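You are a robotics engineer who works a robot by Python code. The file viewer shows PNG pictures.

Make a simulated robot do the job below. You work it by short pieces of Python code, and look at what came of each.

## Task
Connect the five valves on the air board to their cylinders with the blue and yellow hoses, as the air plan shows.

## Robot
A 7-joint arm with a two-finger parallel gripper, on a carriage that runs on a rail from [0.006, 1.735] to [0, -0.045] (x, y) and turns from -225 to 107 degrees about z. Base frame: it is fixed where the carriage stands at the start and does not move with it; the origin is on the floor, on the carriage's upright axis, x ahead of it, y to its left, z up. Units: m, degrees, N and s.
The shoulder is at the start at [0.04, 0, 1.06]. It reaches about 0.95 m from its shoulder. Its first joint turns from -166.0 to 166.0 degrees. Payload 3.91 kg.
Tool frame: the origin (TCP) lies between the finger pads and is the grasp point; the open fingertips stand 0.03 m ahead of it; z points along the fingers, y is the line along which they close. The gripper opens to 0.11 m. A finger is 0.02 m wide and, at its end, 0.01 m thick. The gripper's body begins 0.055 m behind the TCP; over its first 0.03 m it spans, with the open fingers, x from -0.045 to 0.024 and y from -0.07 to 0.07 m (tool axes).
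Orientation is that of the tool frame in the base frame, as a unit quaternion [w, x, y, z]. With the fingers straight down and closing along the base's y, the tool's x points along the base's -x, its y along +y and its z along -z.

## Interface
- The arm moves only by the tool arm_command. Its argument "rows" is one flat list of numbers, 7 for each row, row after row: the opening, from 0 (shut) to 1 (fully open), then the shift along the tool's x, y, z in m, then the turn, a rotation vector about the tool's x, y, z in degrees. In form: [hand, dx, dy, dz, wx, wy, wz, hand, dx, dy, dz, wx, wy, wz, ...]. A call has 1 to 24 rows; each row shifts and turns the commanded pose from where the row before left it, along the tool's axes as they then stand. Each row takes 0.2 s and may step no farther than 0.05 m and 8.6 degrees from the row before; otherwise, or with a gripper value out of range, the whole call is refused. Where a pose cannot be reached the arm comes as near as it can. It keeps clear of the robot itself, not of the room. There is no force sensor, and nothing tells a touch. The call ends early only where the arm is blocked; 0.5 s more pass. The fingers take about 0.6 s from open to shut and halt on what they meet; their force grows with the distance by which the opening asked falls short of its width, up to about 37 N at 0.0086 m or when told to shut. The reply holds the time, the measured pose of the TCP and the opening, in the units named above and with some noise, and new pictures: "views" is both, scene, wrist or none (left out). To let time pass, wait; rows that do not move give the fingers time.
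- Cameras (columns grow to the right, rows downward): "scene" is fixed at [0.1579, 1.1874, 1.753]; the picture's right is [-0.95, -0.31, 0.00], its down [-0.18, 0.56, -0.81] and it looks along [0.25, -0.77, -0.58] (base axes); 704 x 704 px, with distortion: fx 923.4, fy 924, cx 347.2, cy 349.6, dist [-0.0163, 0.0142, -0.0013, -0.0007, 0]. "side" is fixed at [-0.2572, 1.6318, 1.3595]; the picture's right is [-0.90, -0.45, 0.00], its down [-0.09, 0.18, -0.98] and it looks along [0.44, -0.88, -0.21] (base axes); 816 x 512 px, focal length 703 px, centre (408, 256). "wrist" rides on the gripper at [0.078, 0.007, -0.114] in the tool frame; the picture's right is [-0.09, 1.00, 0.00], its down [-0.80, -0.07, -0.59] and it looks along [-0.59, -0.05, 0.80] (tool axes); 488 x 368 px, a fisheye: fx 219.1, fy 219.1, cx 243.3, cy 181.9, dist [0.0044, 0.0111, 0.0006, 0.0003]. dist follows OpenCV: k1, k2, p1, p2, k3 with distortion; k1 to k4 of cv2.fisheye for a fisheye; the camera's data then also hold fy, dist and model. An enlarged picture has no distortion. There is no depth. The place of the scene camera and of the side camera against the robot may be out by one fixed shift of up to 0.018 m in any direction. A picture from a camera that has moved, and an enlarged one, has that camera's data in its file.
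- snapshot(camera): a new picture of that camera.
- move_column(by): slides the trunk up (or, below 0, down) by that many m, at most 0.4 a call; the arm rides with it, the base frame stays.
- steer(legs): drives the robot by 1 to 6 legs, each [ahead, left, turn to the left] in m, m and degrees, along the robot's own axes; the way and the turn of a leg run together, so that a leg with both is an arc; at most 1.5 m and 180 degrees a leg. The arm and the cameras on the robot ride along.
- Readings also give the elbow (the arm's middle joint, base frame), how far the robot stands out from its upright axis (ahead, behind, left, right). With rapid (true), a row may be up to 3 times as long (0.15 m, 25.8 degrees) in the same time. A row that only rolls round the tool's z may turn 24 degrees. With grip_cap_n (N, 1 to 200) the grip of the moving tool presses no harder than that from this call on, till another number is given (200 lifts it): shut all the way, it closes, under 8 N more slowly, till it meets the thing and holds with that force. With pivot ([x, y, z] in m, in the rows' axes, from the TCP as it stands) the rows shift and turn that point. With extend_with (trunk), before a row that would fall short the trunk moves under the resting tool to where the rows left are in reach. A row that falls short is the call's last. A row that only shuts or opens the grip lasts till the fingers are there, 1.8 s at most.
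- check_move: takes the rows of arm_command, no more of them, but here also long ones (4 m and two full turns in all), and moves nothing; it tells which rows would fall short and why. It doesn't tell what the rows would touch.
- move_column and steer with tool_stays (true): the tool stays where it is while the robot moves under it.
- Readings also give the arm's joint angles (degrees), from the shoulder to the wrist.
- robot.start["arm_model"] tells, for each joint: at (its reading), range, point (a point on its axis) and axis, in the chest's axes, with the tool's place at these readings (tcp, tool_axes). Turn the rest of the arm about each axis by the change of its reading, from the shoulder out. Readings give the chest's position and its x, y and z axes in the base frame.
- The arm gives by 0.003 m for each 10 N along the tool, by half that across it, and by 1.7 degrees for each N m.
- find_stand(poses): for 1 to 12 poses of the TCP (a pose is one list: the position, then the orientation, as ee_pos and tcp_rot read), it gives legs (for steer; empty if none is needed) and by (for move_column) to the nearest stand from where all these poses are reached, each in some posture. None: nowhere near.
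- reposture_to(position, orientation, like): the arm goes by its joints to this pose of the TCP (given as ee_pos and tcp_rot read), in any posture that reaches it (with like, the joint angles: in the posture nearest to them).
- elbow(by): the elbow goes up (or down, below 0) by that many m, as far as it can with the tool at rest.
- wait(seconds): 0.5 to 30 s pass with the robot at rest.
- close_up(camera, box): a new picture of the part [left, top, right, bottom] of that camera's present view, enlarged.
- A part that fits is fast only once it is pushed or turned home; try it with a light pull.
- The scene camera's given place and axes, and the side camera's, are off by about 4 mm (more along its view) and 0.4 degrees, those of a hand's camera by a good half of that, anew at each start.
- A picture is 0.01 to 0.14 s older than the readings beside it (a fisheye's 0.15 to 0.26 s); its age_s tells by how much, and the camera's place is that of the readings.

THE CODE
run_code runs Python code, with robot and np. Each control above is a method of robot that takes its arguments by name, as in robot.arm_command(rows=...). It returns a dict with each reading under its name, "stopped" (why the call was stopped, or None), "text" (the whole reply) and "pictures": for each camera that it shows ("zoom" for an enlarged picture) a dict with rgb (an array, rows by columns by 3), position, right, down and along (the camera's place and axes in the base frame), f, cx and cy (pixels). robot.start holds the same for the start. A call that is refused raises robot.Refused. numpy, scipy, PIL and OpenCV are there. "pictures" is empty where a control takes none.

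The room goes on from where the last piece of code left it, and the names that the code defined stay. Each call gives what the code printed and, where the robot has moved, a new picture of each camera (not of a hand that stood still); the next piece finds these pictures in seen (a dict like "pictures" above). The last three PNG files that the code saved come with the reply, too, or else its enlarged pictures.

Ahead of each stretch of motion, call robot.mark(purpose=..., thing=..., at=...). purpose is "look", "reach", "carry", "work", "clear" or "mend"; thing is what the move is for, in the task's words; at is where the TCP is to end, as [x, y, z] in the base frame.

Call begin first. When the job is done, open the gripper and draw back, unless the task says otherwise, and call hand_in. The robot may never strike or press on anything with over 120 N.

Request:
begin()

```text
The code runs in /workdir/runs/start0.
time_s: 0.0
ee_pos: [0.2345, -0.3779, 1.1617]
tcp_rot: [0.0, 0.001, 1.0, 0.0]
width: 0.11
joint angles: [61.0, 4.9, -2.0, 102.1, 0.2, 73.0, -63.0]
elbow: [0.073, -0.0611, 1.4355]
trunk travel left (down, up): [-0.505, 0.085]
robot x, y, heading: [-0.0008, 0.0023, -0.1]
stands out: [0.287, 0.209, 1.946, 0.448]
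chest position: [0.0, -0.001, 1.0605]
chest axes: [[1.0, 0.0, 0.0], [0.0, 1.0, 0.0], [0.0, 0.0, 1.0]]
at 0 s; pictures: scene, wrist, side
```

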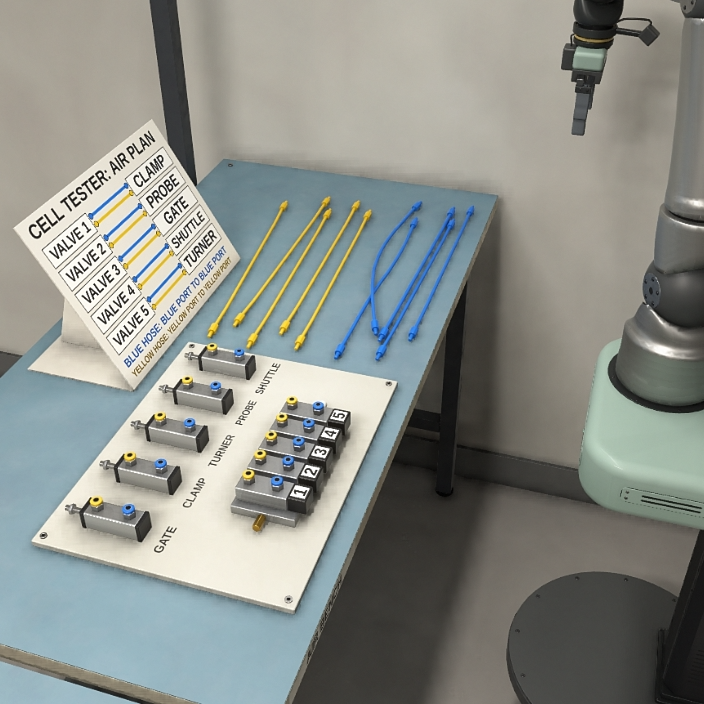

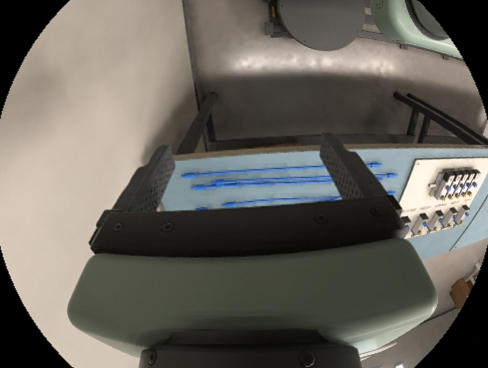

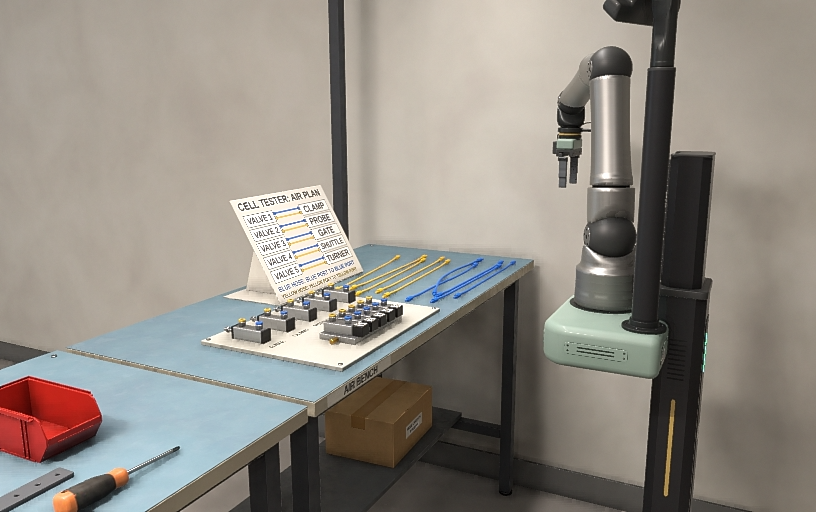

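```python
import json
print(robot.start.keys())
print(robot.start['text'])
print(robot.start['arm_model'])
for k,v in robot.start['pictures'].items():
    print(k,{a:b for a,b in v.items() if a!='rgb'})
from PIL import Image
r=robot.close_up(camera='scene',box=[0,110,260,390]); Image.fromarray(r['pictures']['zoom']['rgb']).save('a.png'); print(r['text'])
r=robot.close_up(camera='scene',box=[30,330,400,620]); Image.fromarray(r['pictures']['zoom']['rgb']).save('b.png')
r=robot.close_up(camera='scene',box=[190,170,490,380]); Image.fromarray(r['pictures']['zoom']['rgb']).save('c.png')
print({a:b for a,b in r['pictures']['zoom'].items() if a!='rgb'})
```

```text
dict_keys(['stopped', 'text', 'time_s', 'ee_pos', 'tcp_rot', 'width', 'joint angles', 'elbow', 'trunk travel left (down, up)', 'robot x, y, heading', 'stands out', 'chest position', 'chest axes', 'pictures', 'arm_model'])
time_s: 0.0
ee_pos: [0.2345, -0.3779, 1.1617]
tcp_rot: [0.0, 0.001, 1.0, 0.0]
width: 0.11
joint angles: [61.0, 4.9, -2.0, 102.1, 0.2, 73.0, -63.0]
elbow: [0.073, -0.0611, 1.4355]
trunk travel left (down, up): [-0.505, 0.085]
robot x, y, heading: [-0.0008, 0.0023, -0.1]
stands out: [0.287, 0.209, 1.946, 0.448]
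chest position: [0.0, -0.001, 1.0605]
chest axes: [[1.0, 0.0, 0.0], [0.0, 1.0, 0.0], [0.0, 0.0, 1.0]]
{'at': [60.96, 4.93, -1.96, 102.12, 0.17, 72.95, -62.96], 'range': [[-164.0, 164.0], [-84.0, 118.0], [-147.0, 147.0], [2.0, 147.0], [-164.0, 164.0], [-115.0, 115.0], [-172.0, 172.0]], 'point': [[0.04, 0.0, -0.16], [0.04, 0.0, 0.0], [0.0448, -0.0086, 0.1136], [0.073, -0.0621, 0.3753], [0.1282, -0.17, 0.3777], [0.2346, -0.3785, 0.3059], [0.2346, -0.3785, 0.2359]], 'axis': [[0.0, 0.0, -1.0], [0.8743, 0.4855, 0.0], [0.0418, -0.0752, 0.9963], [0.8903, 0.4554, -0.0029], [0.4346, -0.8515, -0.2933], [0.8907, 0.4546, 0.0], [-0.0001, 0.0001, -1.0]], 'slides': [False, False, False, False, False, False, False], 'tcp': [0.2346, -0.3785, 0.1009], 'tool_axes': [[-1.0, -0.0001, 0.0001], [-0.0001, 1.0, 0.0001], [-0.0001, 0.0001, -1.0]]}
scene {'position': array([0.1579, 1.1874, 1.753 ]), 'right': array([-0.9523, -0.3053,  0.    ]), 'down': array([-0.1782,  0.556 , -0.8119]), 'along': array([ 0.2478, -0.7731, -0.5839]), 'f': 923.4, 'cx': 347.2, 'cy': 349.6, 'fy': 924.0, 'dist': array([-0.0163,  0.0142, -0.0013, -0.0007,  0.    ]), 'model': 'radial', 'age_s': 0.11}
wrist {'position': array([ 0.1582, -0.3716,  1.2754]), 'right': array([8.760e-02, 9.961e-01, 5.000e-04]), 'down': array([ 0.8011, -0.0707,  0.5943]), 'along': array([ 0.592 , -0.0517, -0.8042]), 'f': 219.1, 'cx': 243.3, 'cy': 181.9, 'fy': 219.1, 'dist': array([0.0044, 0.0111, 0.0006, 0.0003]), 'model': 'fisheye', 'age_s': 0.242}
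side {'position': array([-0.2572,  1.6318,  1.3595]), 'right': array([-0.8952, -0.4457,  0.    ]), 'down': array([-0.092 ,  0.1849, -0.9784]), 'along': array([ 0.4361, -0.8759, -0.2065]), 'f': 703.4, 'cx': 408.0, 'cy': 256.0, 'age_s': 0.106}
2.51 times; it has an f, cx and cy of its own
{'position': array([0.1579, 1.1874, 1.753 ]), 'right': array([-0.9523, -0.3053,  0.    ]), 'down': array([-0.1782,  0.556 , -0.8119]), 'along': array([ 0.2478, -0.7731, -0.5839]), 'f': 2165.5, 'cx': 368.7, 'cy': 526.8, 'age_s': 0.11}
at 0 s; pictures: a.png, b.png, c.png
```

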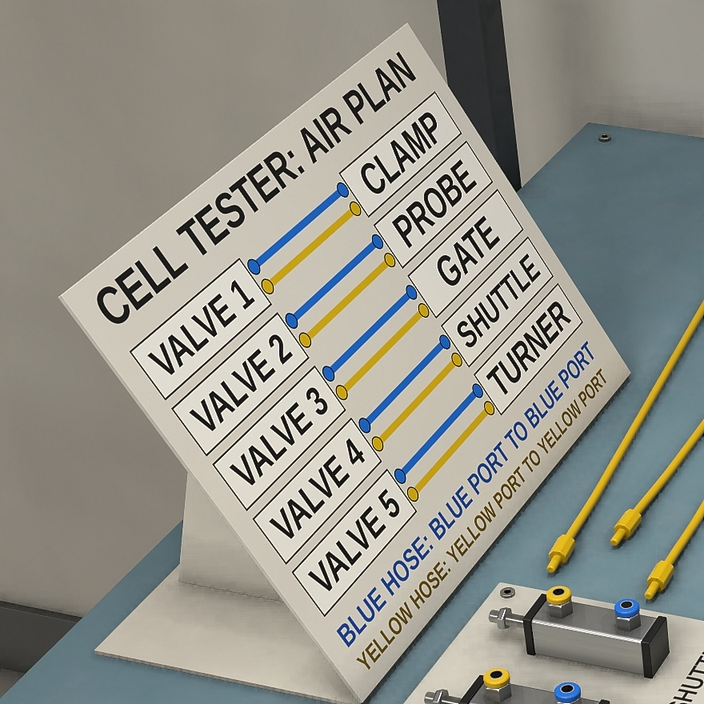

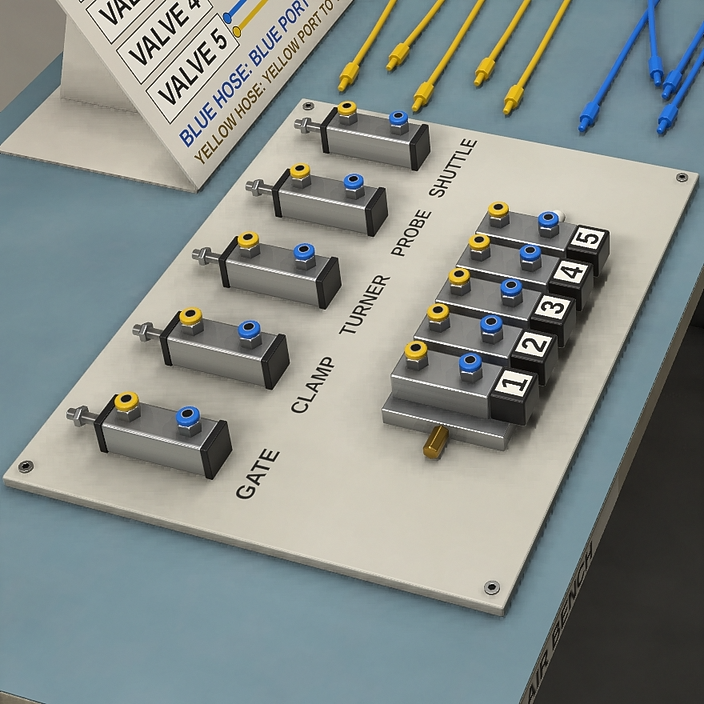

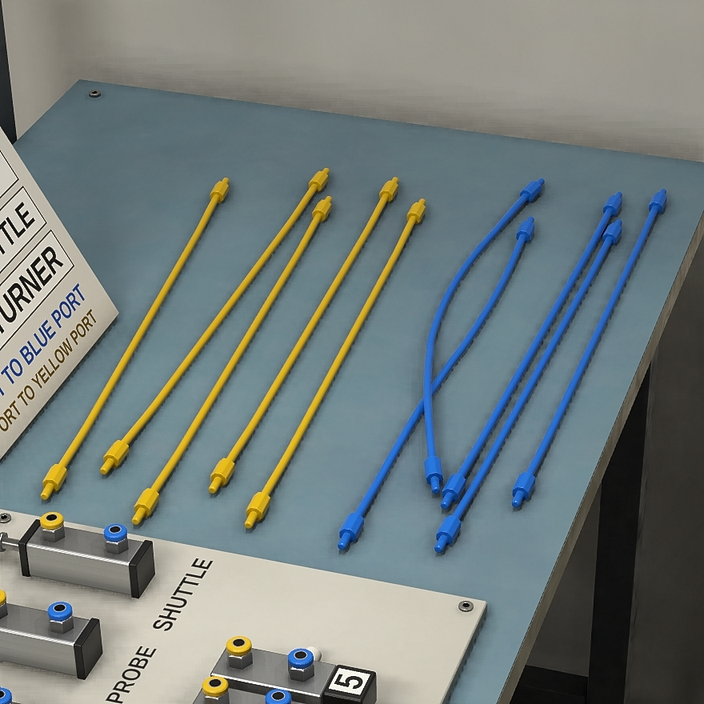

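```python
import cv2
Z={}
def zoom(name,cam,box,save=True):
    r=robot.close_up(camera=cam,box=box); p=r['pictures']['zoom']; Z[name]=p
    if save: Image.fromarray(p['rgb']).save(name+'.png')
    return p
zoom('v1','scene',[225,385,355,535])
zoom('v2','side',[300,280,420,360])
zoom('v3','side',[210,270,370,360])
for k in Z: print(k,Z[k]['rgb'].shape,Z[k]['f'])
```

```text
v1 (704, 704, 3) 4327.4
v2 (512, 816, 3) 4501.5
v3 (512, 816, 3) 3587.1
at 0 s; pictures: v1.png, v2.png, v3.png
```

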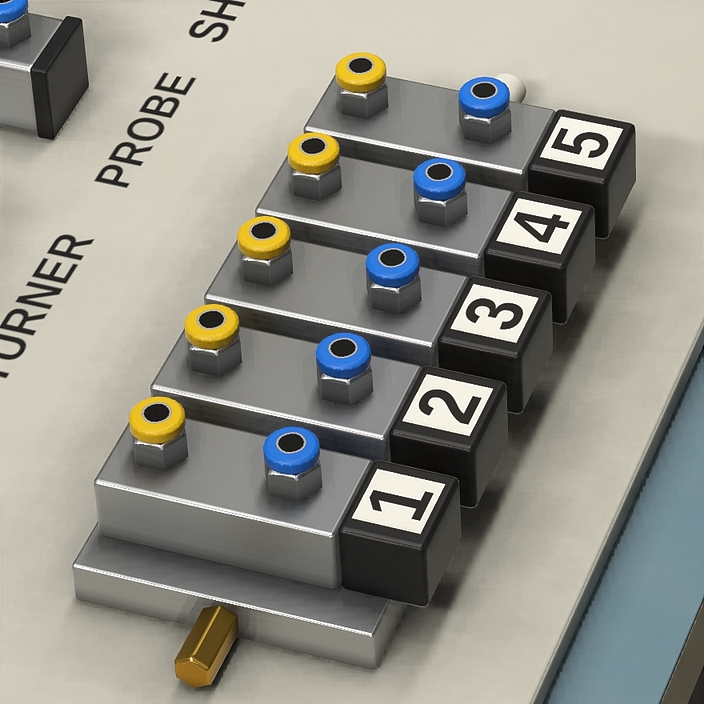

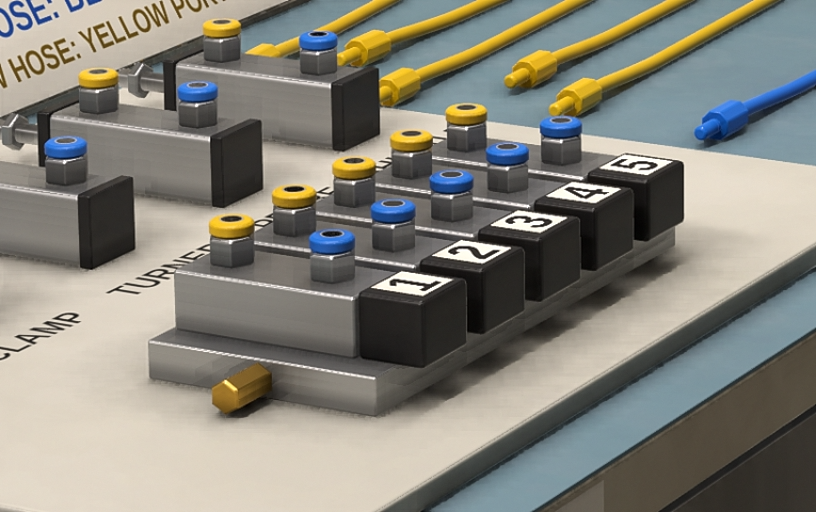

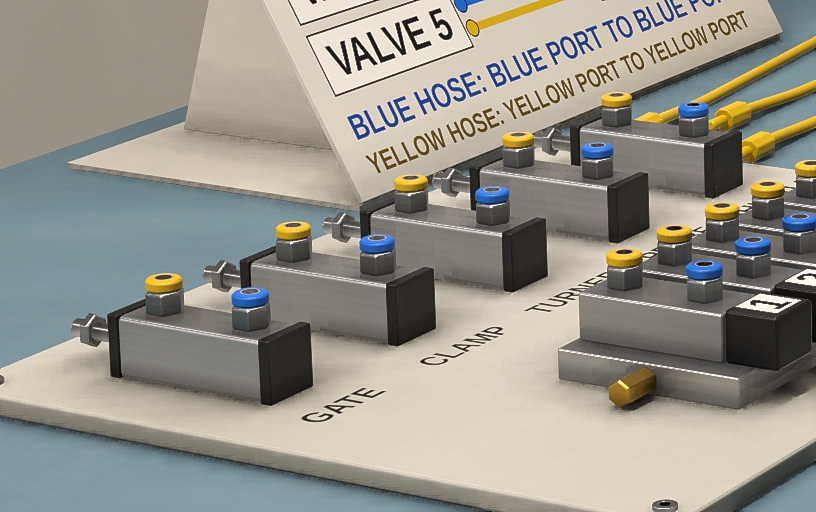

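```python
def ray(p,u,v):
    m=p.get('model')
    fx=p['f']; fy=p.get('fy',fx)
    K=np.array([[fx,0,p['cx']],[0,fy,p['cy']],[0,0,1.]])
    pt=np.array([[[u,v]]],float)
    if m=='fisheye': x,y=cv2.fisheye.undistortPoints(pt,K,np.array(p['dist'],float))[0,0]
    elif m=='radial': x,y=cv2.undistortPoints(pt,K,np.array(p['dist'],float))[0,0]
    else: x,y=(u-p['cx'])/fx,(v-p['cy'])/fy
    d=x*np.array(p['right'])+y*np.array(p['down'])+np.array(p['along'])
    return np.array(p['position'],float),d/np.linalg.norm(d)
def proj(p,X):
    X=np.atleast_2d(np.array(X,float))-p['position']
    c=np.stack([X@p['right'],X@p['down'],X@p['along']],1)
    m=p.get('model'); fx=p['f']; fy=p.get('fy',fx)
    K=np.array([[fx,0,p['cx']],[0,fy,p['cy']],[0,0,1.]])
    if m=='fisheye': o=cv2.fisheye.projectPoints(c[None],np.zeros(3),np.zeros(3),K,np.array(p['dist'],float))[0][0]
    elif m=='radial': o=cv2.projectPoints(c,np.zeros(3),np.zeros(3),K,np.array(p['dist'],float))[0][:,0]
    else: o=np.stack([c[:,0]/c[:,2]*fx+p['cx'],c[:,1]/c[:,2]*fy+p['cy']],1)
    return o
def tri(rays):
    A=np.zeros((3,3));b=np.zeros(3)
    for o,d in rays:
        M=np.eye(3)-np.outer(d,d);A+=M;b+=M@o
    X=np.linalg.solve(A,b)
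    return X,[float(np.linalg.norm(np.cross(X-o,d))) for o,d in rays]
def onz(p,u,v,z):
    o,d=ray(p,u,v); return o+d*(z-o[2])/d[2]
np.set_printoptions(precision=4,suppress=True,linewidth=150)
sc={'y1':(157,412),'y2':(212,319),'y3':(264,230),'y4':(314,146),'y5':(360,66),'b1':(291,443),'b2':(343,348),'b3':(392,258),'b4':(439,172),'b5':(483,90)}
sd={'y1':(231,219),'y2':(293,190),'y3':(353,162),'y4':(411,135),'y5':(466,108),'b1':(331,235),'b2':(393,205),'b3':(451,176),'b4':(507,147),'b5':(561,121)}
for k in sc: print(k,*tri([ray(Z['v1'],*sc[k]),ray(Z['v2'],*sd[k])]))
zoom('c1','scene',[60,440,200,560]);zoom('c2','scene',[130,335,270,455]);
zoom('h1','scene',[195,290,315,360]);
```

```text
y1 [0.5507 0.3824 0.9171] [0.0009577102942438363, 0.0009577102942437818]
y2 [0.5509 0.3417 0.9168] [0.0008291011816303441, 0.0008291011816305065]
y3 [0.5512 0.3007 0.9164] [0.0008463355911013103, 0.0008463355911013309]
y4 [0.551  0.26   0.9163] [0.0009404361261701658, 0.0009404361261703488]
y5 [0.551  0.22   0.9166] [0.0012300740503019747, 0.0012300740503019916]
b1 [0.5108 0.3823 0.9168] [0.0008472226103722157, 0.0008472226103722195]
b2 [0.5109 0.3412 0.9164] [0.000974129508952341, 0.0009741295089520799]
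b3 [0.511  0.3006 0.9163] [0.0009728257470120533, 0.0009728257470119491]
b4 [0.5108 0.2605 0.9168] [0.0010522253548535811, 0.0010522253548533671]
b5 [0.5112 0.219  0.9162] [0.0012209026046482276, 0.0012209026046483302]
at 0 s; pictures: c1.png, c2.png, h1.png
```

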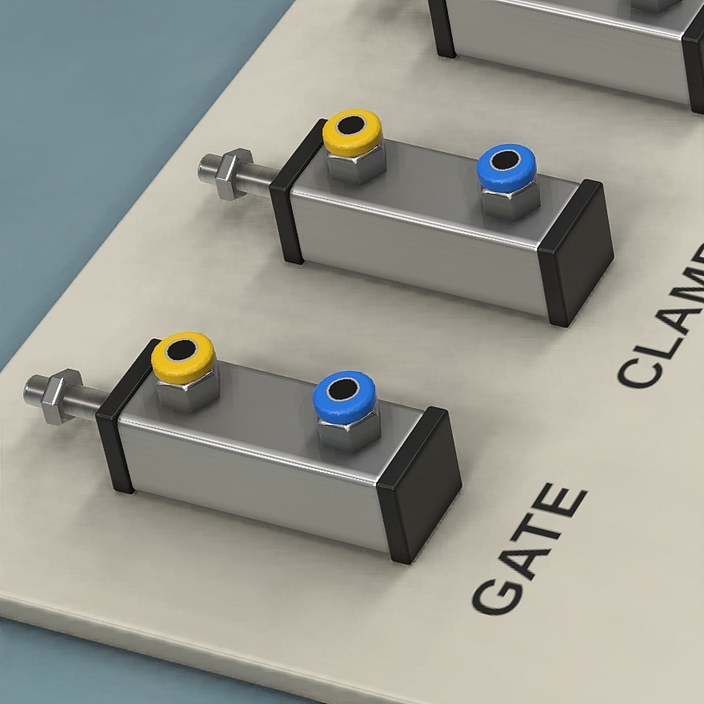

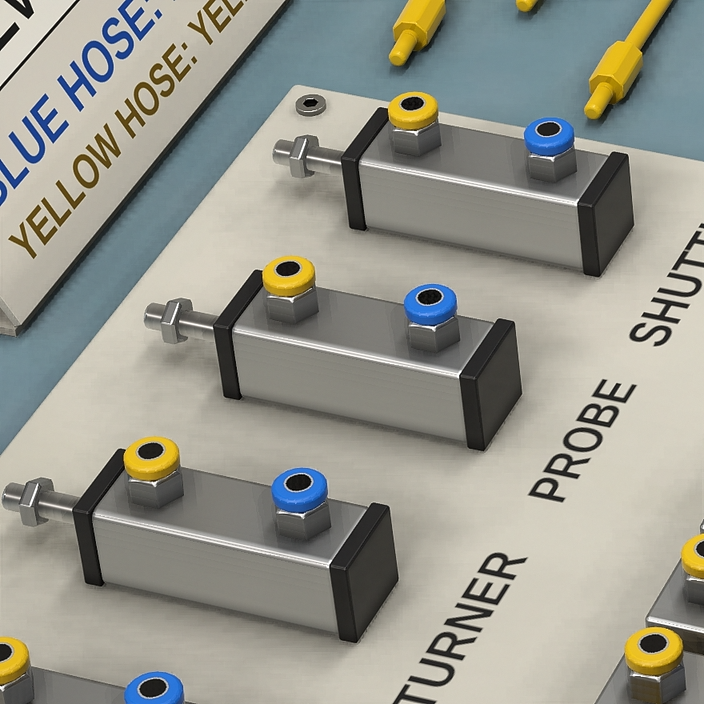

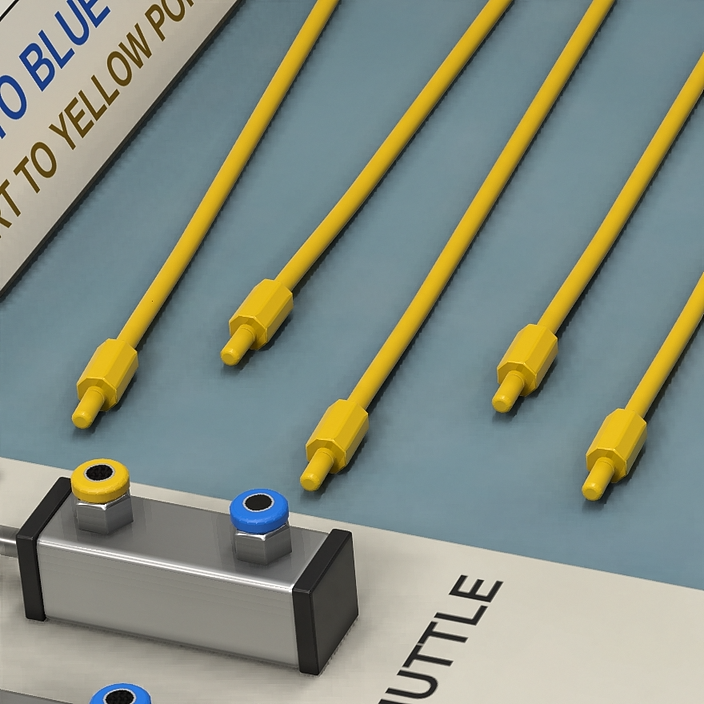

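```python
PORT0={}
for k in sc: PORT0[k]=tri([ray(Z['v1'],*sc[k]),ray(Z['v2'],*sd[k])])[0]
cs={'yG':('c1',181,349,163,278),'bG':('c1',343,389,250,292),'yC':('c1',351,125,293,227),'bC':('c1',505,159,377,239),'yT':('c2',150,451,411,179),'bT':('c2',299,482,492,191),'yP':('c2',288,268,518,136),'bP':('c2',429,296,597,146),'yS':('c2',412,103,616,96),'bS':('c2',548,128,693,106)}
for k,(n,u,v,u2,v2) in cs.items():
    X,e=tri([ray(Z[n],u,v),ray(Z['v3'],u2,v2)]);PORT0[k]=X;print(k,X,e)
zoom('h2','scene',[320,300,430,375]);zoom('h3','side',[400,250,530,315]);zoom('h4','scene',[380,185,490,245]);
```

```text
yG [0.7209 0.4799 0.9091] [0.0012450625095373584, 0.0012450625095373276]
bG [0.6745 0.48   0.9093] [0.001248954658894474, 0.0012489546588942992]
yC [0.7213 0.3903 0.9082] [0.0013538948831153623, 0.001353894883115401]
bC [0.6753 0.3901 0.9086] [0.001297506003942489, 0.0012975060039424223]
yT [0.7214 0.3012 0.9083] [0.0015972716099936501, 0.0015972716099934164]
bT [0.6754 0.3008 0.9081] [0.0012066371013324914, 0.0012066371013325981]
yP [0.722  0.2111 0.9077] [0.001415433924236394, 0.0014154339242361106]
bP [0.6759 0.2112 0.9082] [0.0013946625969318853, 0.00139466259693175]
yS [0.7223 0.1217 0.9078] [0.0014468936524640653, 0.0014468936524636058]
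bS [0.6765 0.1208 0.9075] [0.0013243116437146832, 0.0013243116437144365]
at 0 s; pictures: h2.png, h3.png, h4.png
```

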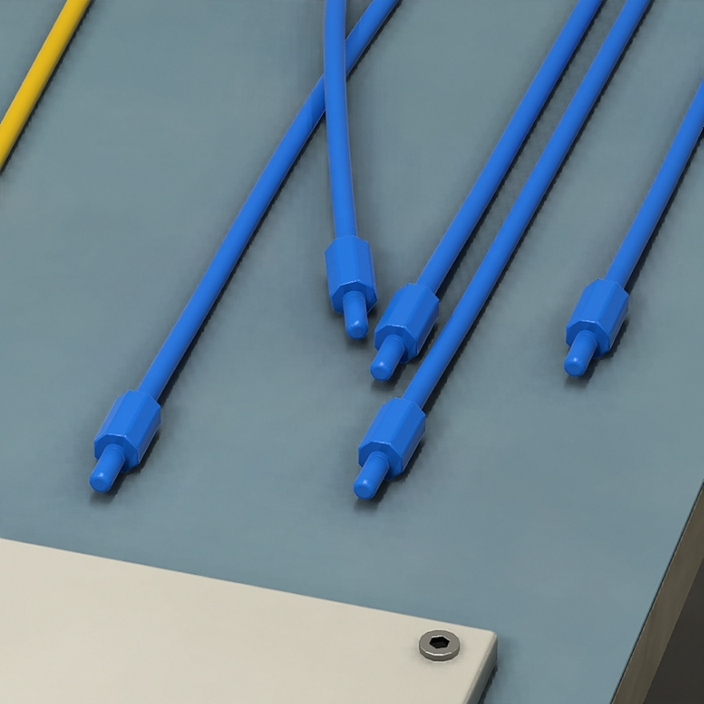

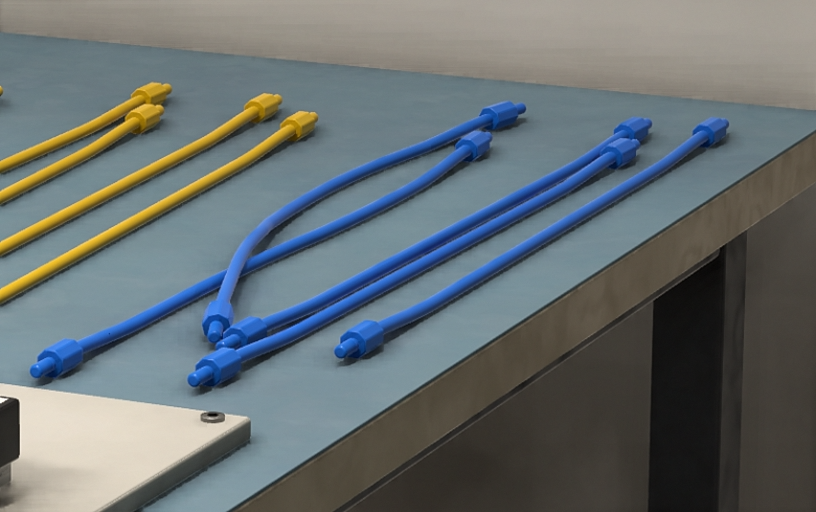

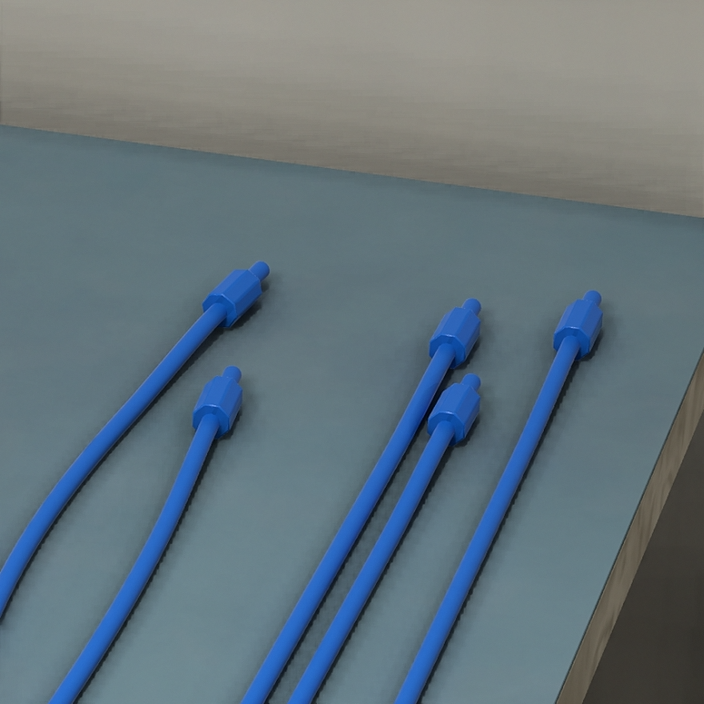

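```python
for nm,a,b in [('tipB5',('h2',100,481),('h3',36,371)),('tipB2',('h2',365,489),('h3',194,380)),('tipB1',('h2',575,367),('h3',341,352)),('screw',('h2',439,642),('h3',212,415)),('corner',('h2',496,632),('h3',250,417)),('farB1',('h4',593,297),('h3',724,122)),('farB4',('h4',261,269),('h3',521,108))]:
    print(nm,*tri([ray(Z[a[0]],*a[1:]),ray(Z[b[0]],*b[1:])]))
zoom('h5','scene',[265,180,385,240]);zoom('h6','side',[345,245,465,310]);
zoom('h7','scene',[395,315,430,350]);
```

```text
tipB5 [0.547  0.0323 0.8606] [0.001073567262052084, 0.0010735672620522262]
tipB2 [0.4817 0.0151 0.8605] [0.0008659603157164455, 0.0008659603157165677]
tipB1 [ 0.4445 -0.0543  0.8601] [0.0008809287139275259, 0.000880928713927364]
screw [0.4446 0.0783 0.8666] [0.0007186185881868367, 0.0007186185881868801]
corner [0.433  0.0673 0.8643] [0.0008436509555998875, 0.0008436509555999696]
farB1 [ 0.4417 -0.5702  0.8599] [0.0009570070357473245, 0.000957007035747393]
farB4 [ 0.5514 -0.5578  0.8593] [0.0011249845878879988, 0.0011249845878880417]
at 0 s; pictures: h5.png, h6.png, h7.png
```

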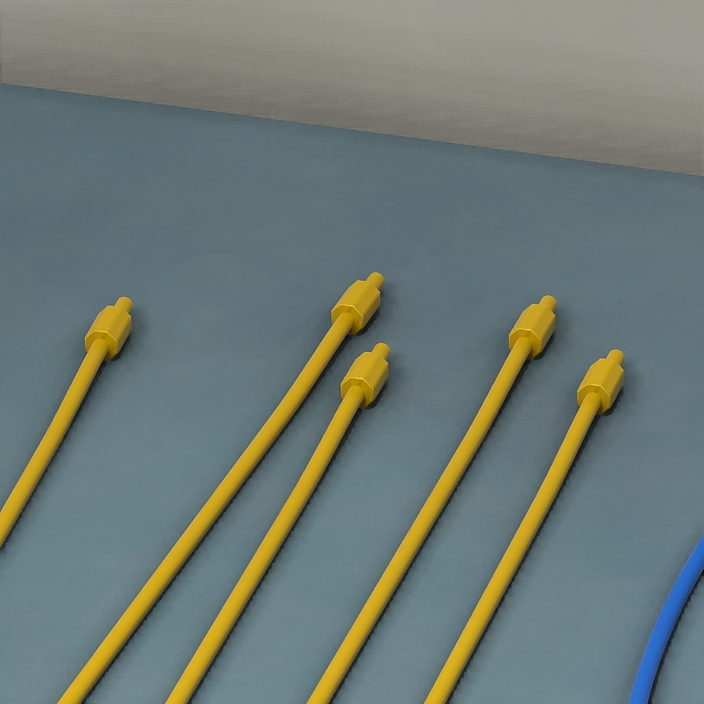

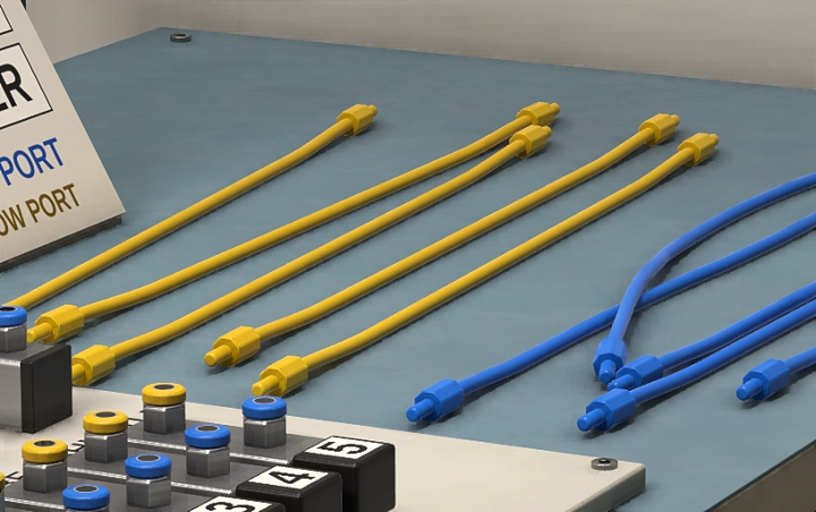

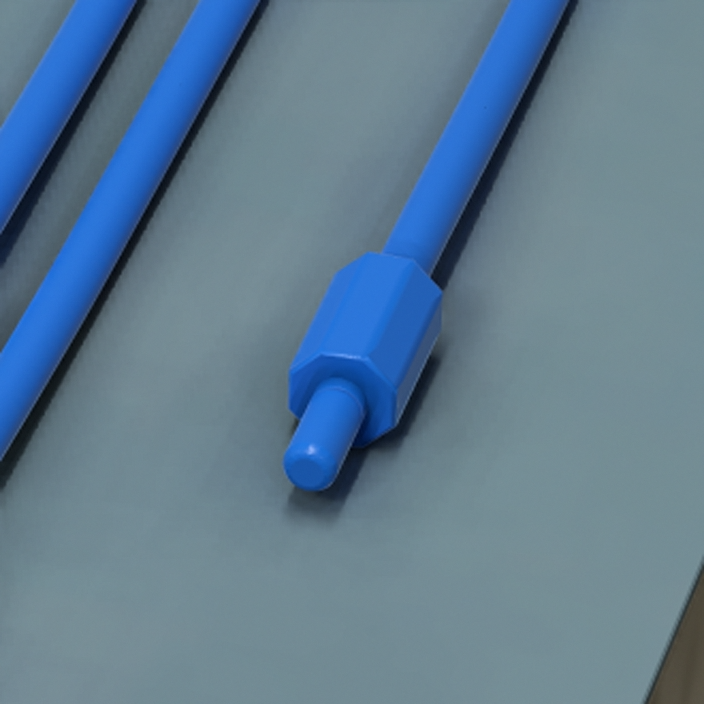

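```python
p=Z['h7']; print(p['f'])
tip=onz(p,307,470,0.860); sh=onz(p,342,401,0.860); bk=onz(p,394,297,0.860)
print(tip,sh,bk, np.linalg.norm(tip-p['position'])/p['f'])
# draw model
def plugmodel(tip,ax,Ls=0.018,Lb=0.026,af=0.016,roll=0):
    ax=np.array(ax,float);ax/=np.linalg.norm(ax)
    s=np.cross(ax,[0,0,1.]) if abs(ax[2])<0.95 else np.cross(ax,[0,1.,0]); s/=np.linalg.norm(s); u=np.cross(s,ax)
    L=[]
    R=af/2/np.cos(np.pi/8)
    ring=lambda c,r,n,o:[c+r*(np.cos(o+2*np.pi*i/n)*s+np.sin(o+2*np.pi*i/n)*u) for i in range(n+1)]
    L.append(ring(tip,0.004,16,0))
    a=ring(tip-ax*Ls,R,8,np.pi/8+roll);b=ring(tip-ax*(Ls+Lb),R,8,np.pi/8+roll)
    L+= [a,b]+[[a[i],b[i]] for i in range(8)]
    return L
def draw(p,L,name=None,col=(255,0,0),img=None):
    im=np.ascontiguousarray(p['rgb'].copy()) if img is None else img
    for l in L:
        q=proj(p,np.array(l))
        cv2.polylines(im,[np.round(q*16).astype(np.int32)],False,col,1,cv2.LINE_AA,4)
    if name: Image.fromarray(im).save(name)
    return im
draw(p,plugmodel(tip,tip-bk,0.018,0.026,0.016),'a.png')
```

```text
14461.5
[ 0.4453 -0.0531  0.86  ] [ 0.445  -0.0668  0.86  ] [ 0.4446 -0.0878  0.86  ] 0.00010754845021368345
at 0 s; pictures: a.png
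```

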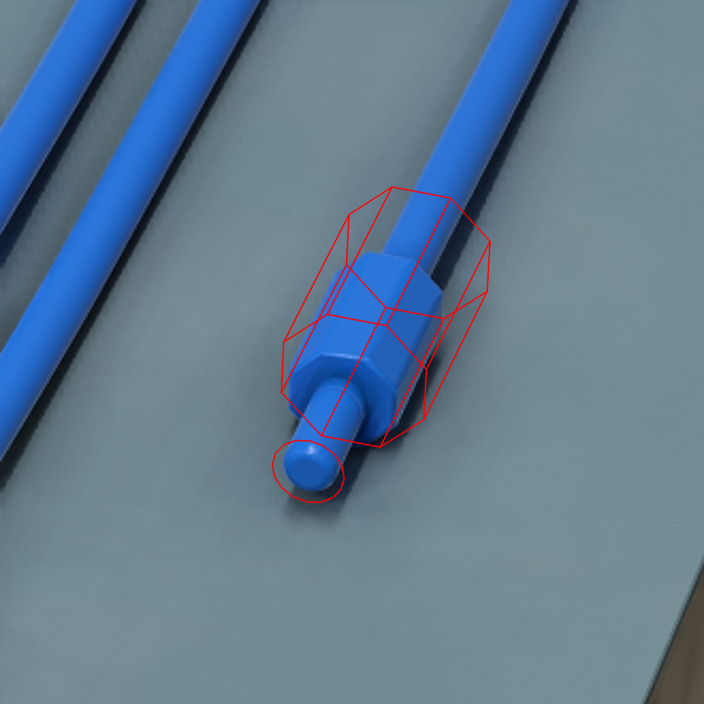

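```python
def plugmodel(tip,ax,Ls=0.014,Lb=0.020,af=0.012,roll=0,rs=0.003):
    tip=np.array(tip,float)
    ax=np.array(ax,float);ax/=np.linalg.norm(ax)
    s=np.cross(ax,[0,0,1.]) if abs(ax[2])<0.95 else np.cross(ax,[0,1.,0]); s/=np.linalg.norm(s); u=np.cross(s,ax)
    L=[]
    R=af/2/np.cos(np.pi/8)
    ring=lambda c,r,n,o:[c+r*(np.cos(o+2*np.pi*i/n)*s+np.sin(o+2*np.pi*i/n)*u) for i in range(n+1)]
    L.append(ring(tip,rs*0.6,16,0));L.append(ring(tip-ax*Ls,rs,16,0))
    a=ring(tip-ax*Ls,R,8,np.pi/8+roll);b=ring(tip-ax*(Ls+Lb),R,8,np.pi/8+roll)
    L+= [a,b]+[[a[i],b[i]] for i in range(8)]
    return L
draw(p,plugmodel(tip,tip-bk),'a.png')
zoom('h8','side',[448,288,468,302])
draw(Z['h8'],plugmodel(tip,tip-bk),'b.png')
```

```text
at 0 s; pictures: a.png, h8.png, b.png
```

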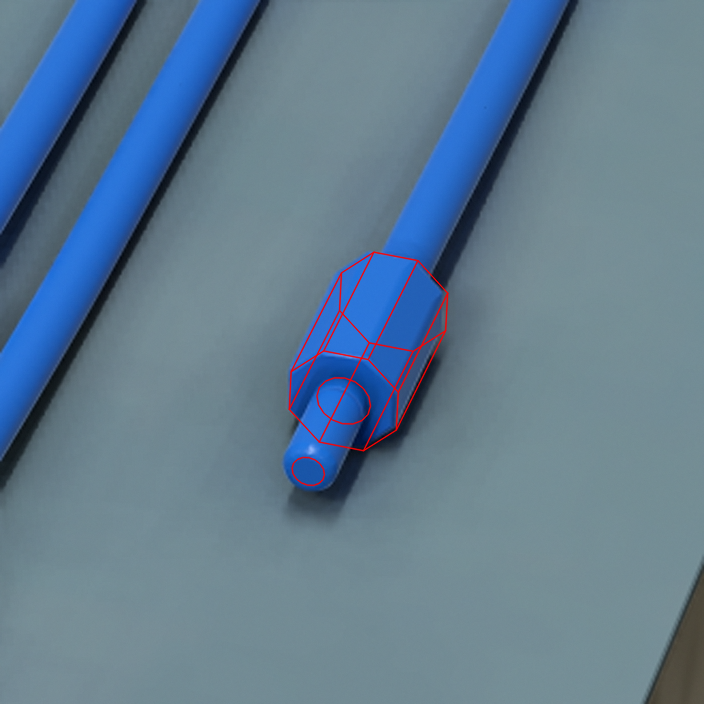

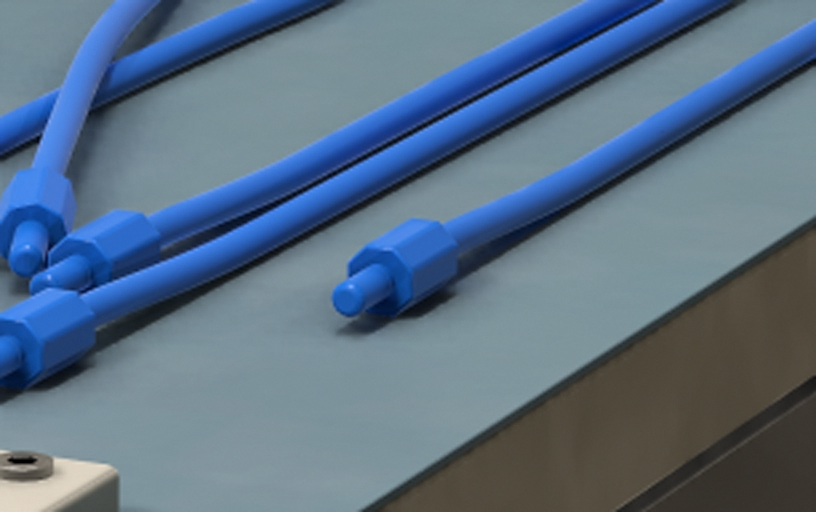

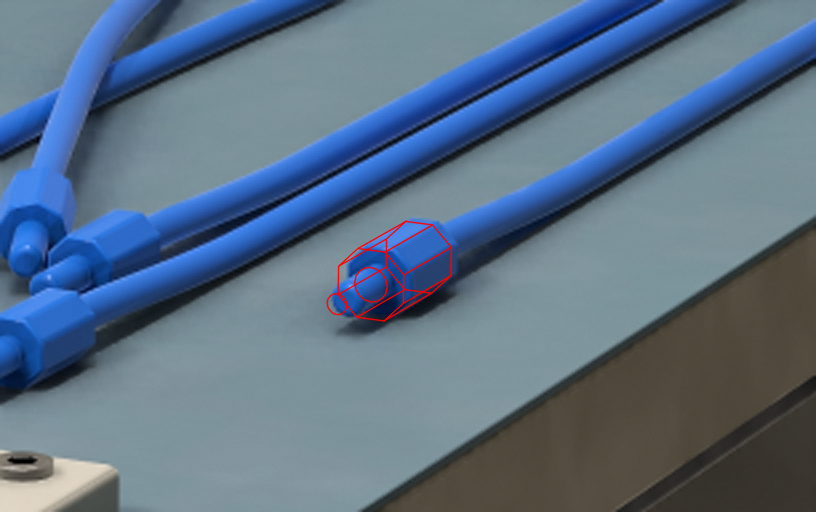

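```python
zoom('g1','scene',[525,25,645,145]);zoom('g2','side',[500,115,636,200]);zoom('g3','wrist',[80,100,420,280]);
```

```text
at 0 s; pictures: g1.png, g2.png, g3.png
```

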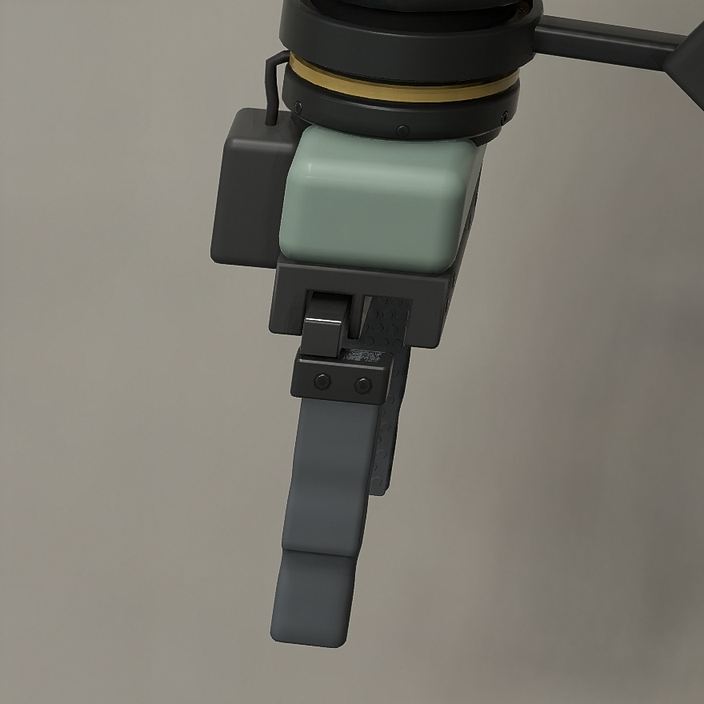

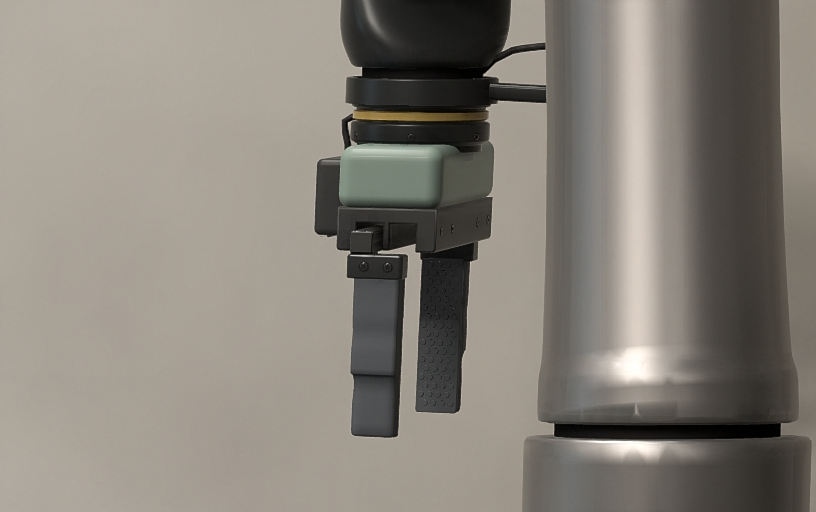

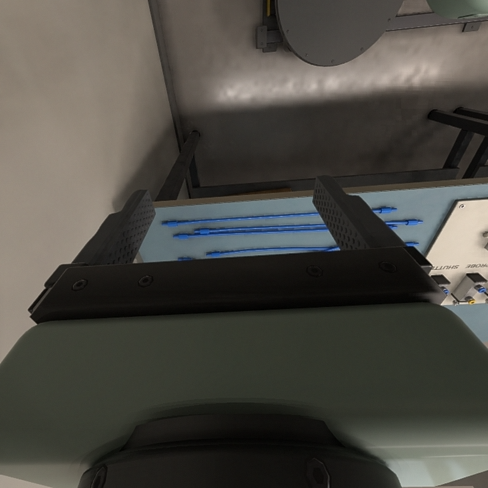

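```python
from scipy.spatial.transform import Rotation as Rot
def q2R(q): return Rot.from_quat([q[1],q[2],q[3],q[0]]).as_matrix()
def R2q(R):
    q=Rot.from_matrix(R).as_quat(); return [float(q[3]),float(q[0]),float(q[1]),float(q[2])]
P0=np.array(robot.start['ee_pos']);R0=q2R(robot.start['tcp_rot'])
def box(x0,x1,y0,y1,z0,z1):
    a=[[x0,y0,z0],[x1,y0,z0],[x1,y1,z0],[x0,y1,z0],[x0,y0,z0]];b=[[x,y,z1] for x,y,z in a]
    return [a,b]+[[a[i],b[i]] for i in range(4)]
def fingermodel(P,R,w):
    L=box(-.01,.01,w/2,w/2+.01,0,.03)+box(-.01,.01,-w/2-.01,-w/2,0,.03)
    return [np.array(l)@R.T+P for l in L]
zoom('g1','scene',[555,85,610,140],False);zoom('g2','side',[540,160,596,195],False)
draw(Z['g1'],fingermodel(P0,R0,.11),'a.png');draw(Z['g2'],fingermodel(P0,R0,.11),'b.png')
zoom('g3','wrist',[120,110,380,230],False)
draw(Z['g3'],fingermodel(P0,R0,.11),'c.png')
print({a:b for a,b in Z['g3'].items() if a!='rgb'})
```

```text
{'position': array([ 0.1582, -0.3716,  1.2754]), 'right': array([0.0876, 0.9961, 0.0005]), 'down': array([ 0.8011, -0.0707,  0.5943]), 'along': array([ 0.592 , -0.0517, -0.8042]), 'f': 347.9, 'cx': 227.7, 'cy': 267.6, 'age_s': 0.242}
at 0 s; pictures: a.png, b.png, c.png
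```

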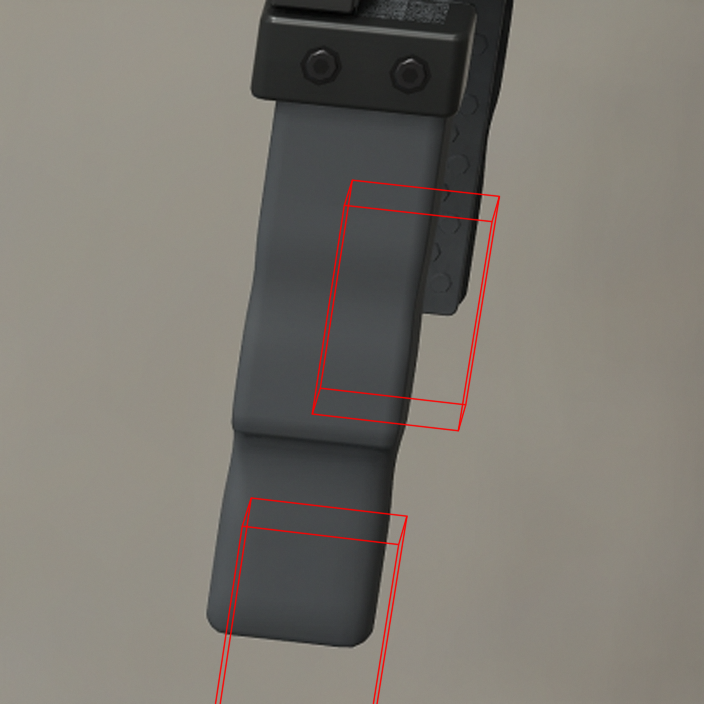

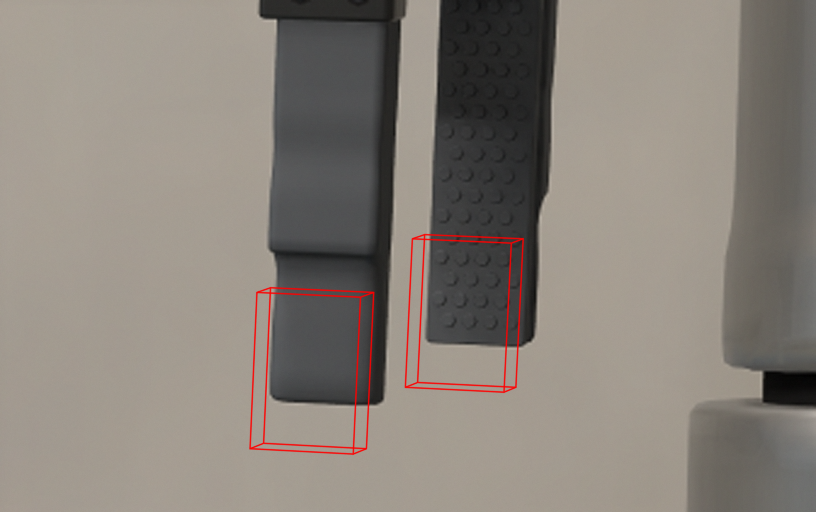

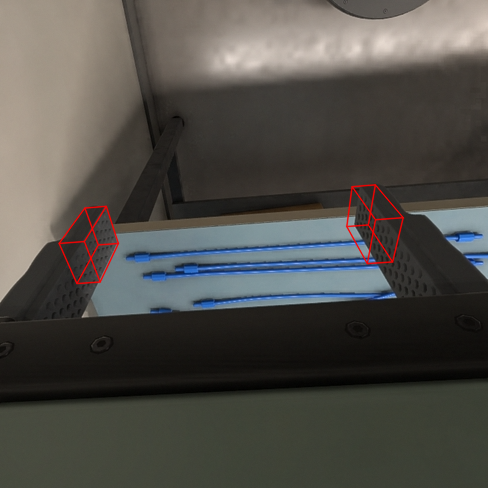

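```python
zoom('w1','wrist',[405,155,487,237]);zoom('w2','wrist',[170,150,252,232]);zoom('w3','wrist',[350,145,432,227]);
```

```text
at 0 s; pictures: w1.png, w2.png, w3.png
```

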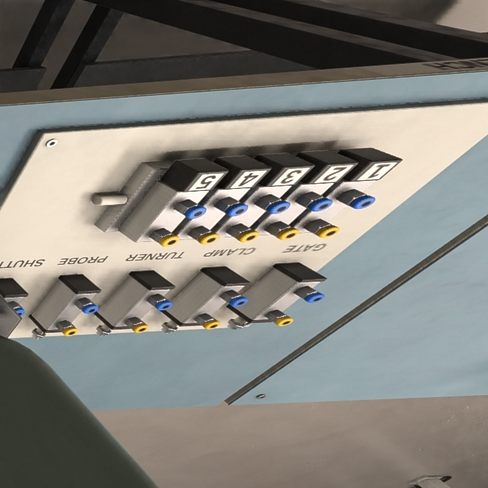

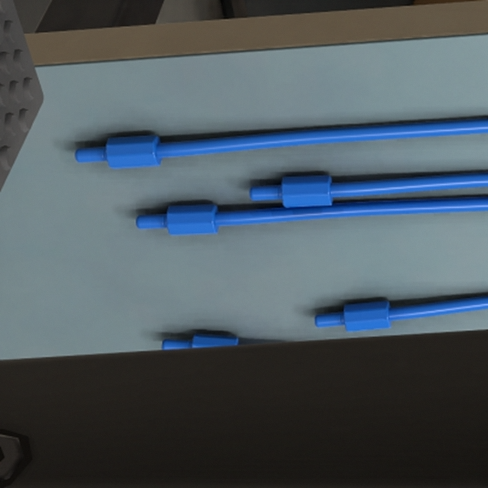

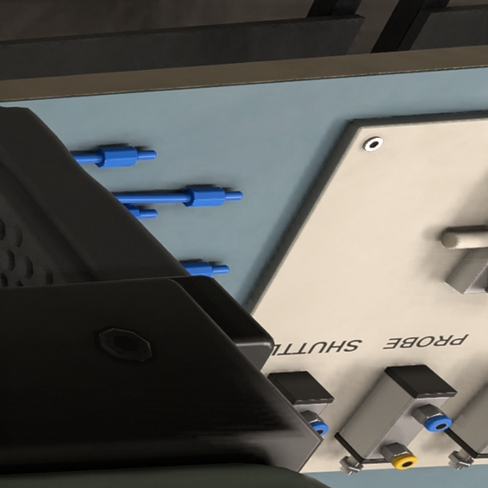

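```python
from scipy.optimize import least_squares
def meta(p): return {a:b for a,b in p.items() if a!='rgb'}
CAL={c:np.zeros(6) for c in ['scene','side','wrist']}
def corr(p,cam,c=None):
    c=CAL[cam] if c is None else c
    B=np.stack([p['right'],p['down'],p['along']],1).astype(float)
    U,_,Vt=np.linalg.svd(B);B=U@Vt
    q=dict(p); B2=B@Rot.from_rotvec(c[3:]).as_matrix()
    q['position']=np.array(p['position'])+(B@c[:3] if cam=='wrist' else c[:3])
    q['right'],q['down'],q['along']=B2[:,0],B2[:,1],B2[:,2]
    return q
OBS=[] # cam, meta, id or fixed point, uv, sigma px
def obs(cam,n,pid,u,v,s=1.5): OBS.append((cam,meta(Z[n]) if isinstance(n,str) else meta(n),pid,np.array([u,v],float),s))
for k in sc: obs('scene','v1',k,*sc[k],1); obs('side','v2',k,*sd[k],1.2)
for k,(n,u,v,u2,v2) in cs.items(): obs('scene',n,k,u,v,1); obs('side','v3',k,u2,v2,1.2)
for nm,a,b in [('tipB5',('h2',100,482),('h3',35,372)),('tipB2',('h2',364,490),('h3',193,381)),('tipB1',('h2',574,368),('h3',340,353)),('screw',('h2',439,642),('h3',212,415)),('farB1',('h4',594,296),('h3',725,122)),('farB4',('h4',262,268),('h3',523,107))]:
    obs('scene',a[0],nm,*a[1:],2);obs('side',b[0],nm,*b[1:],2)
for k,uv in {'b5':(196,213.5),'b4':(238,210.5),'b3':(280,208),'b2':(322,205),'b1':(364,202.5),'y5':(170,241),'y4':(210,238.5),'y3':(250,236),'y2':(291,234),'y1':(332,231.5),'bG':(315,298),'yG':(285,322),'bC':(239,302),'yC':(212,325.5),'bT':(164,306),'yT':(140,329),'bP':(91,310),'yP':(70,332),'screw':(51,143)}.items(): obs('wrist','w1',k,*uv,1.2)
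obs('wrist','w2','farB1',76,156,2);obs('wrist','w2','farB4',162,346,3)
obs('wrist','w3','tipB1',156,155,1.5);obs('wrist','w3','tipB2',242,195,1.5);obs('wrist','w3','tipB5',229,269,1.5);obs('wrist','w3','screw',373,144,1);obs('wrist','w3','bP',441,425,1);obs('wrist','w3','yP',406,463,1)
T=lambda x,y,z:P0+R0@np.array([x,y,z])
obs('scene','g1',T(0,.065,.03),286,640,6);obs('scene','g1',T(.01,-.055,.03),457,317,6)
obs('side','g2',T(0,.065,.03),321,403,4);obs('side','g2',T(0,-.055,.03),476,344,4)
zoom('g4','wrist',[140,130,190,180]);zoom('g5','wrist',[305,120,355,170]);
SC={'scene':.004,'side':.004,'wrist':.0025};SR={'scene':.4,'side':.4,'wrist':.25}
PT={}
def ba(verbose=True):
    ids=sorted({o[2] for o in OBS if isinstance(o[2],str)})
    for i in ids:
        if i not in PT: PT[i]=tri([ray(corr(o[1],o[0]),*o[3]) for o in OBS if isinstance(o[2],str) and o[2]==i])[0]
    cams=['scene','side','wrist']
    groups={}
    for o in OBS: groups.setdefault((o[0],o[1]['f'],o[1]['cx'],o[1]['cy'],tuple(o[1]['position']),tuple(o[1]['along'])),[]).append(o)
    def res(x,full=False):
        C={c:x[6*i:6*i+6] for i,c in enumerate(cams)}; sh=x[18:21]; pts=dict(zip(ids,x[21:].reshape(-1,3)))
        r=[];info=[]
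        for key,g in groups.items():
            q=corr(g[0][1],key[0],C[key[0]])
            e=proj(q,[pts[o[2]] if isinstance(o[2],str) else o[2] for o in g])-np.array([o[3] for o in g])
            r+=list((e/np.array([o[4] for o in g])[:,None]).ravel())
            if full: info+=[(o[0],o[2],ee,o[4]) for o,ee in zip(g,e)]
        for c in cams:
            r+=list((C[c][:3]-(0 if c=='wrist' else sh))/SC[c]*1.5)+list(C[c][3:]/np.radians(SR[c])*1.5)
        r+=list(sh/.012)
        return info if full else np.array(r)
    x0=np.concatenate([CAL[c] for c in cams]+[np.zeros(3)]+[PT[i] for i in ids])
    s=least_squares(res,x0,x_scale=1e-3,loss='soft_l1')
    for i,c in enumerate(cams): CAL[c]=s.x[6*i:6*i+6]
    PT.update(dict(zip(ids,s.x[21:].reshape(-1,3))))
    cov=np.linalg.inv(s.jac.T@s.jac); sg=np.sqrt(np.diag(cov))
    if verbose:
        for c in cams: print(c,CAL[c][:3]*1000,np.degrees(CAL[c][3:]))
        print('cost',s.cost,len(s.fun),'sd of b3',sg[21+3*ids.index('b3'):][:3]*1000)
        for c,i,e,sg_ in res(s.x,True):
            if np.abs(e).max()>2.5*sg_: print('  ',c,i,e)
ba()
for k in PT: print(k,PT[k])
```

```text
scene [-1.3884  0.5991 -9.334 ] [-0.1256 -0.0565  0.3119]
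side [-0.6152  3.0203 -8.8715] [ 0.0136 -0.1021  0.0333]
wrist [-0.1322  0.0595  1.3141] [ 0.0923 -0.0216 -0.086 ]
cost 8.773636270410794 187 sd of b3 [2.1135 3.6708 2.1076]
b1 [0.5102 0.389  0.9095]
b2 [0.5099 0.3487 0.9095]
b3 [0.5098 0.3087 0.9095]
b4 [0.5097 0.2685 0.9097]
b5 [0.5098 0.2279 0.9095]
bC [0.6749 0.3957 0.901 ]
bG [0.675  0.4843 0.901 ]
bP [0.6739 0.2197 0.9018]
bS [0.6742 0.1301 0.9011]
bT [0.6744 0.3074 0.9009]
farB1 [ 0.437  -0.5458  0.856 ]
farB4 [ 0.5454 -0.5338  0.856 ]
screw [0.4427 0.0899 0.8607]
tipB1 [ 0.442  -0.0385  0.8556]
tipB2 [0.4793 0.029  0.8555]
tipB5 [0.5441 0.0458 0.8557]
y1 [0.5497 0.3894 0.9102]
y2 [0.5497 0.3491 0.91  ]
y3 [0.5498 0.3085 0.9097]
y4 [0.5496 0.2682 0.9095]
y5 [0.5497 0.2281 0.9095]
yC [0.7209 0.3957 0.9006]
yG [0.7211 0.4843 0.9011]
yP [0.7202 0.219  0.9012]
yS [0.7199 0.1307 0.9013]
yT [0.7208 0.3072 0.9006]
at 0 s; pictures: g4.png, g5.png
```

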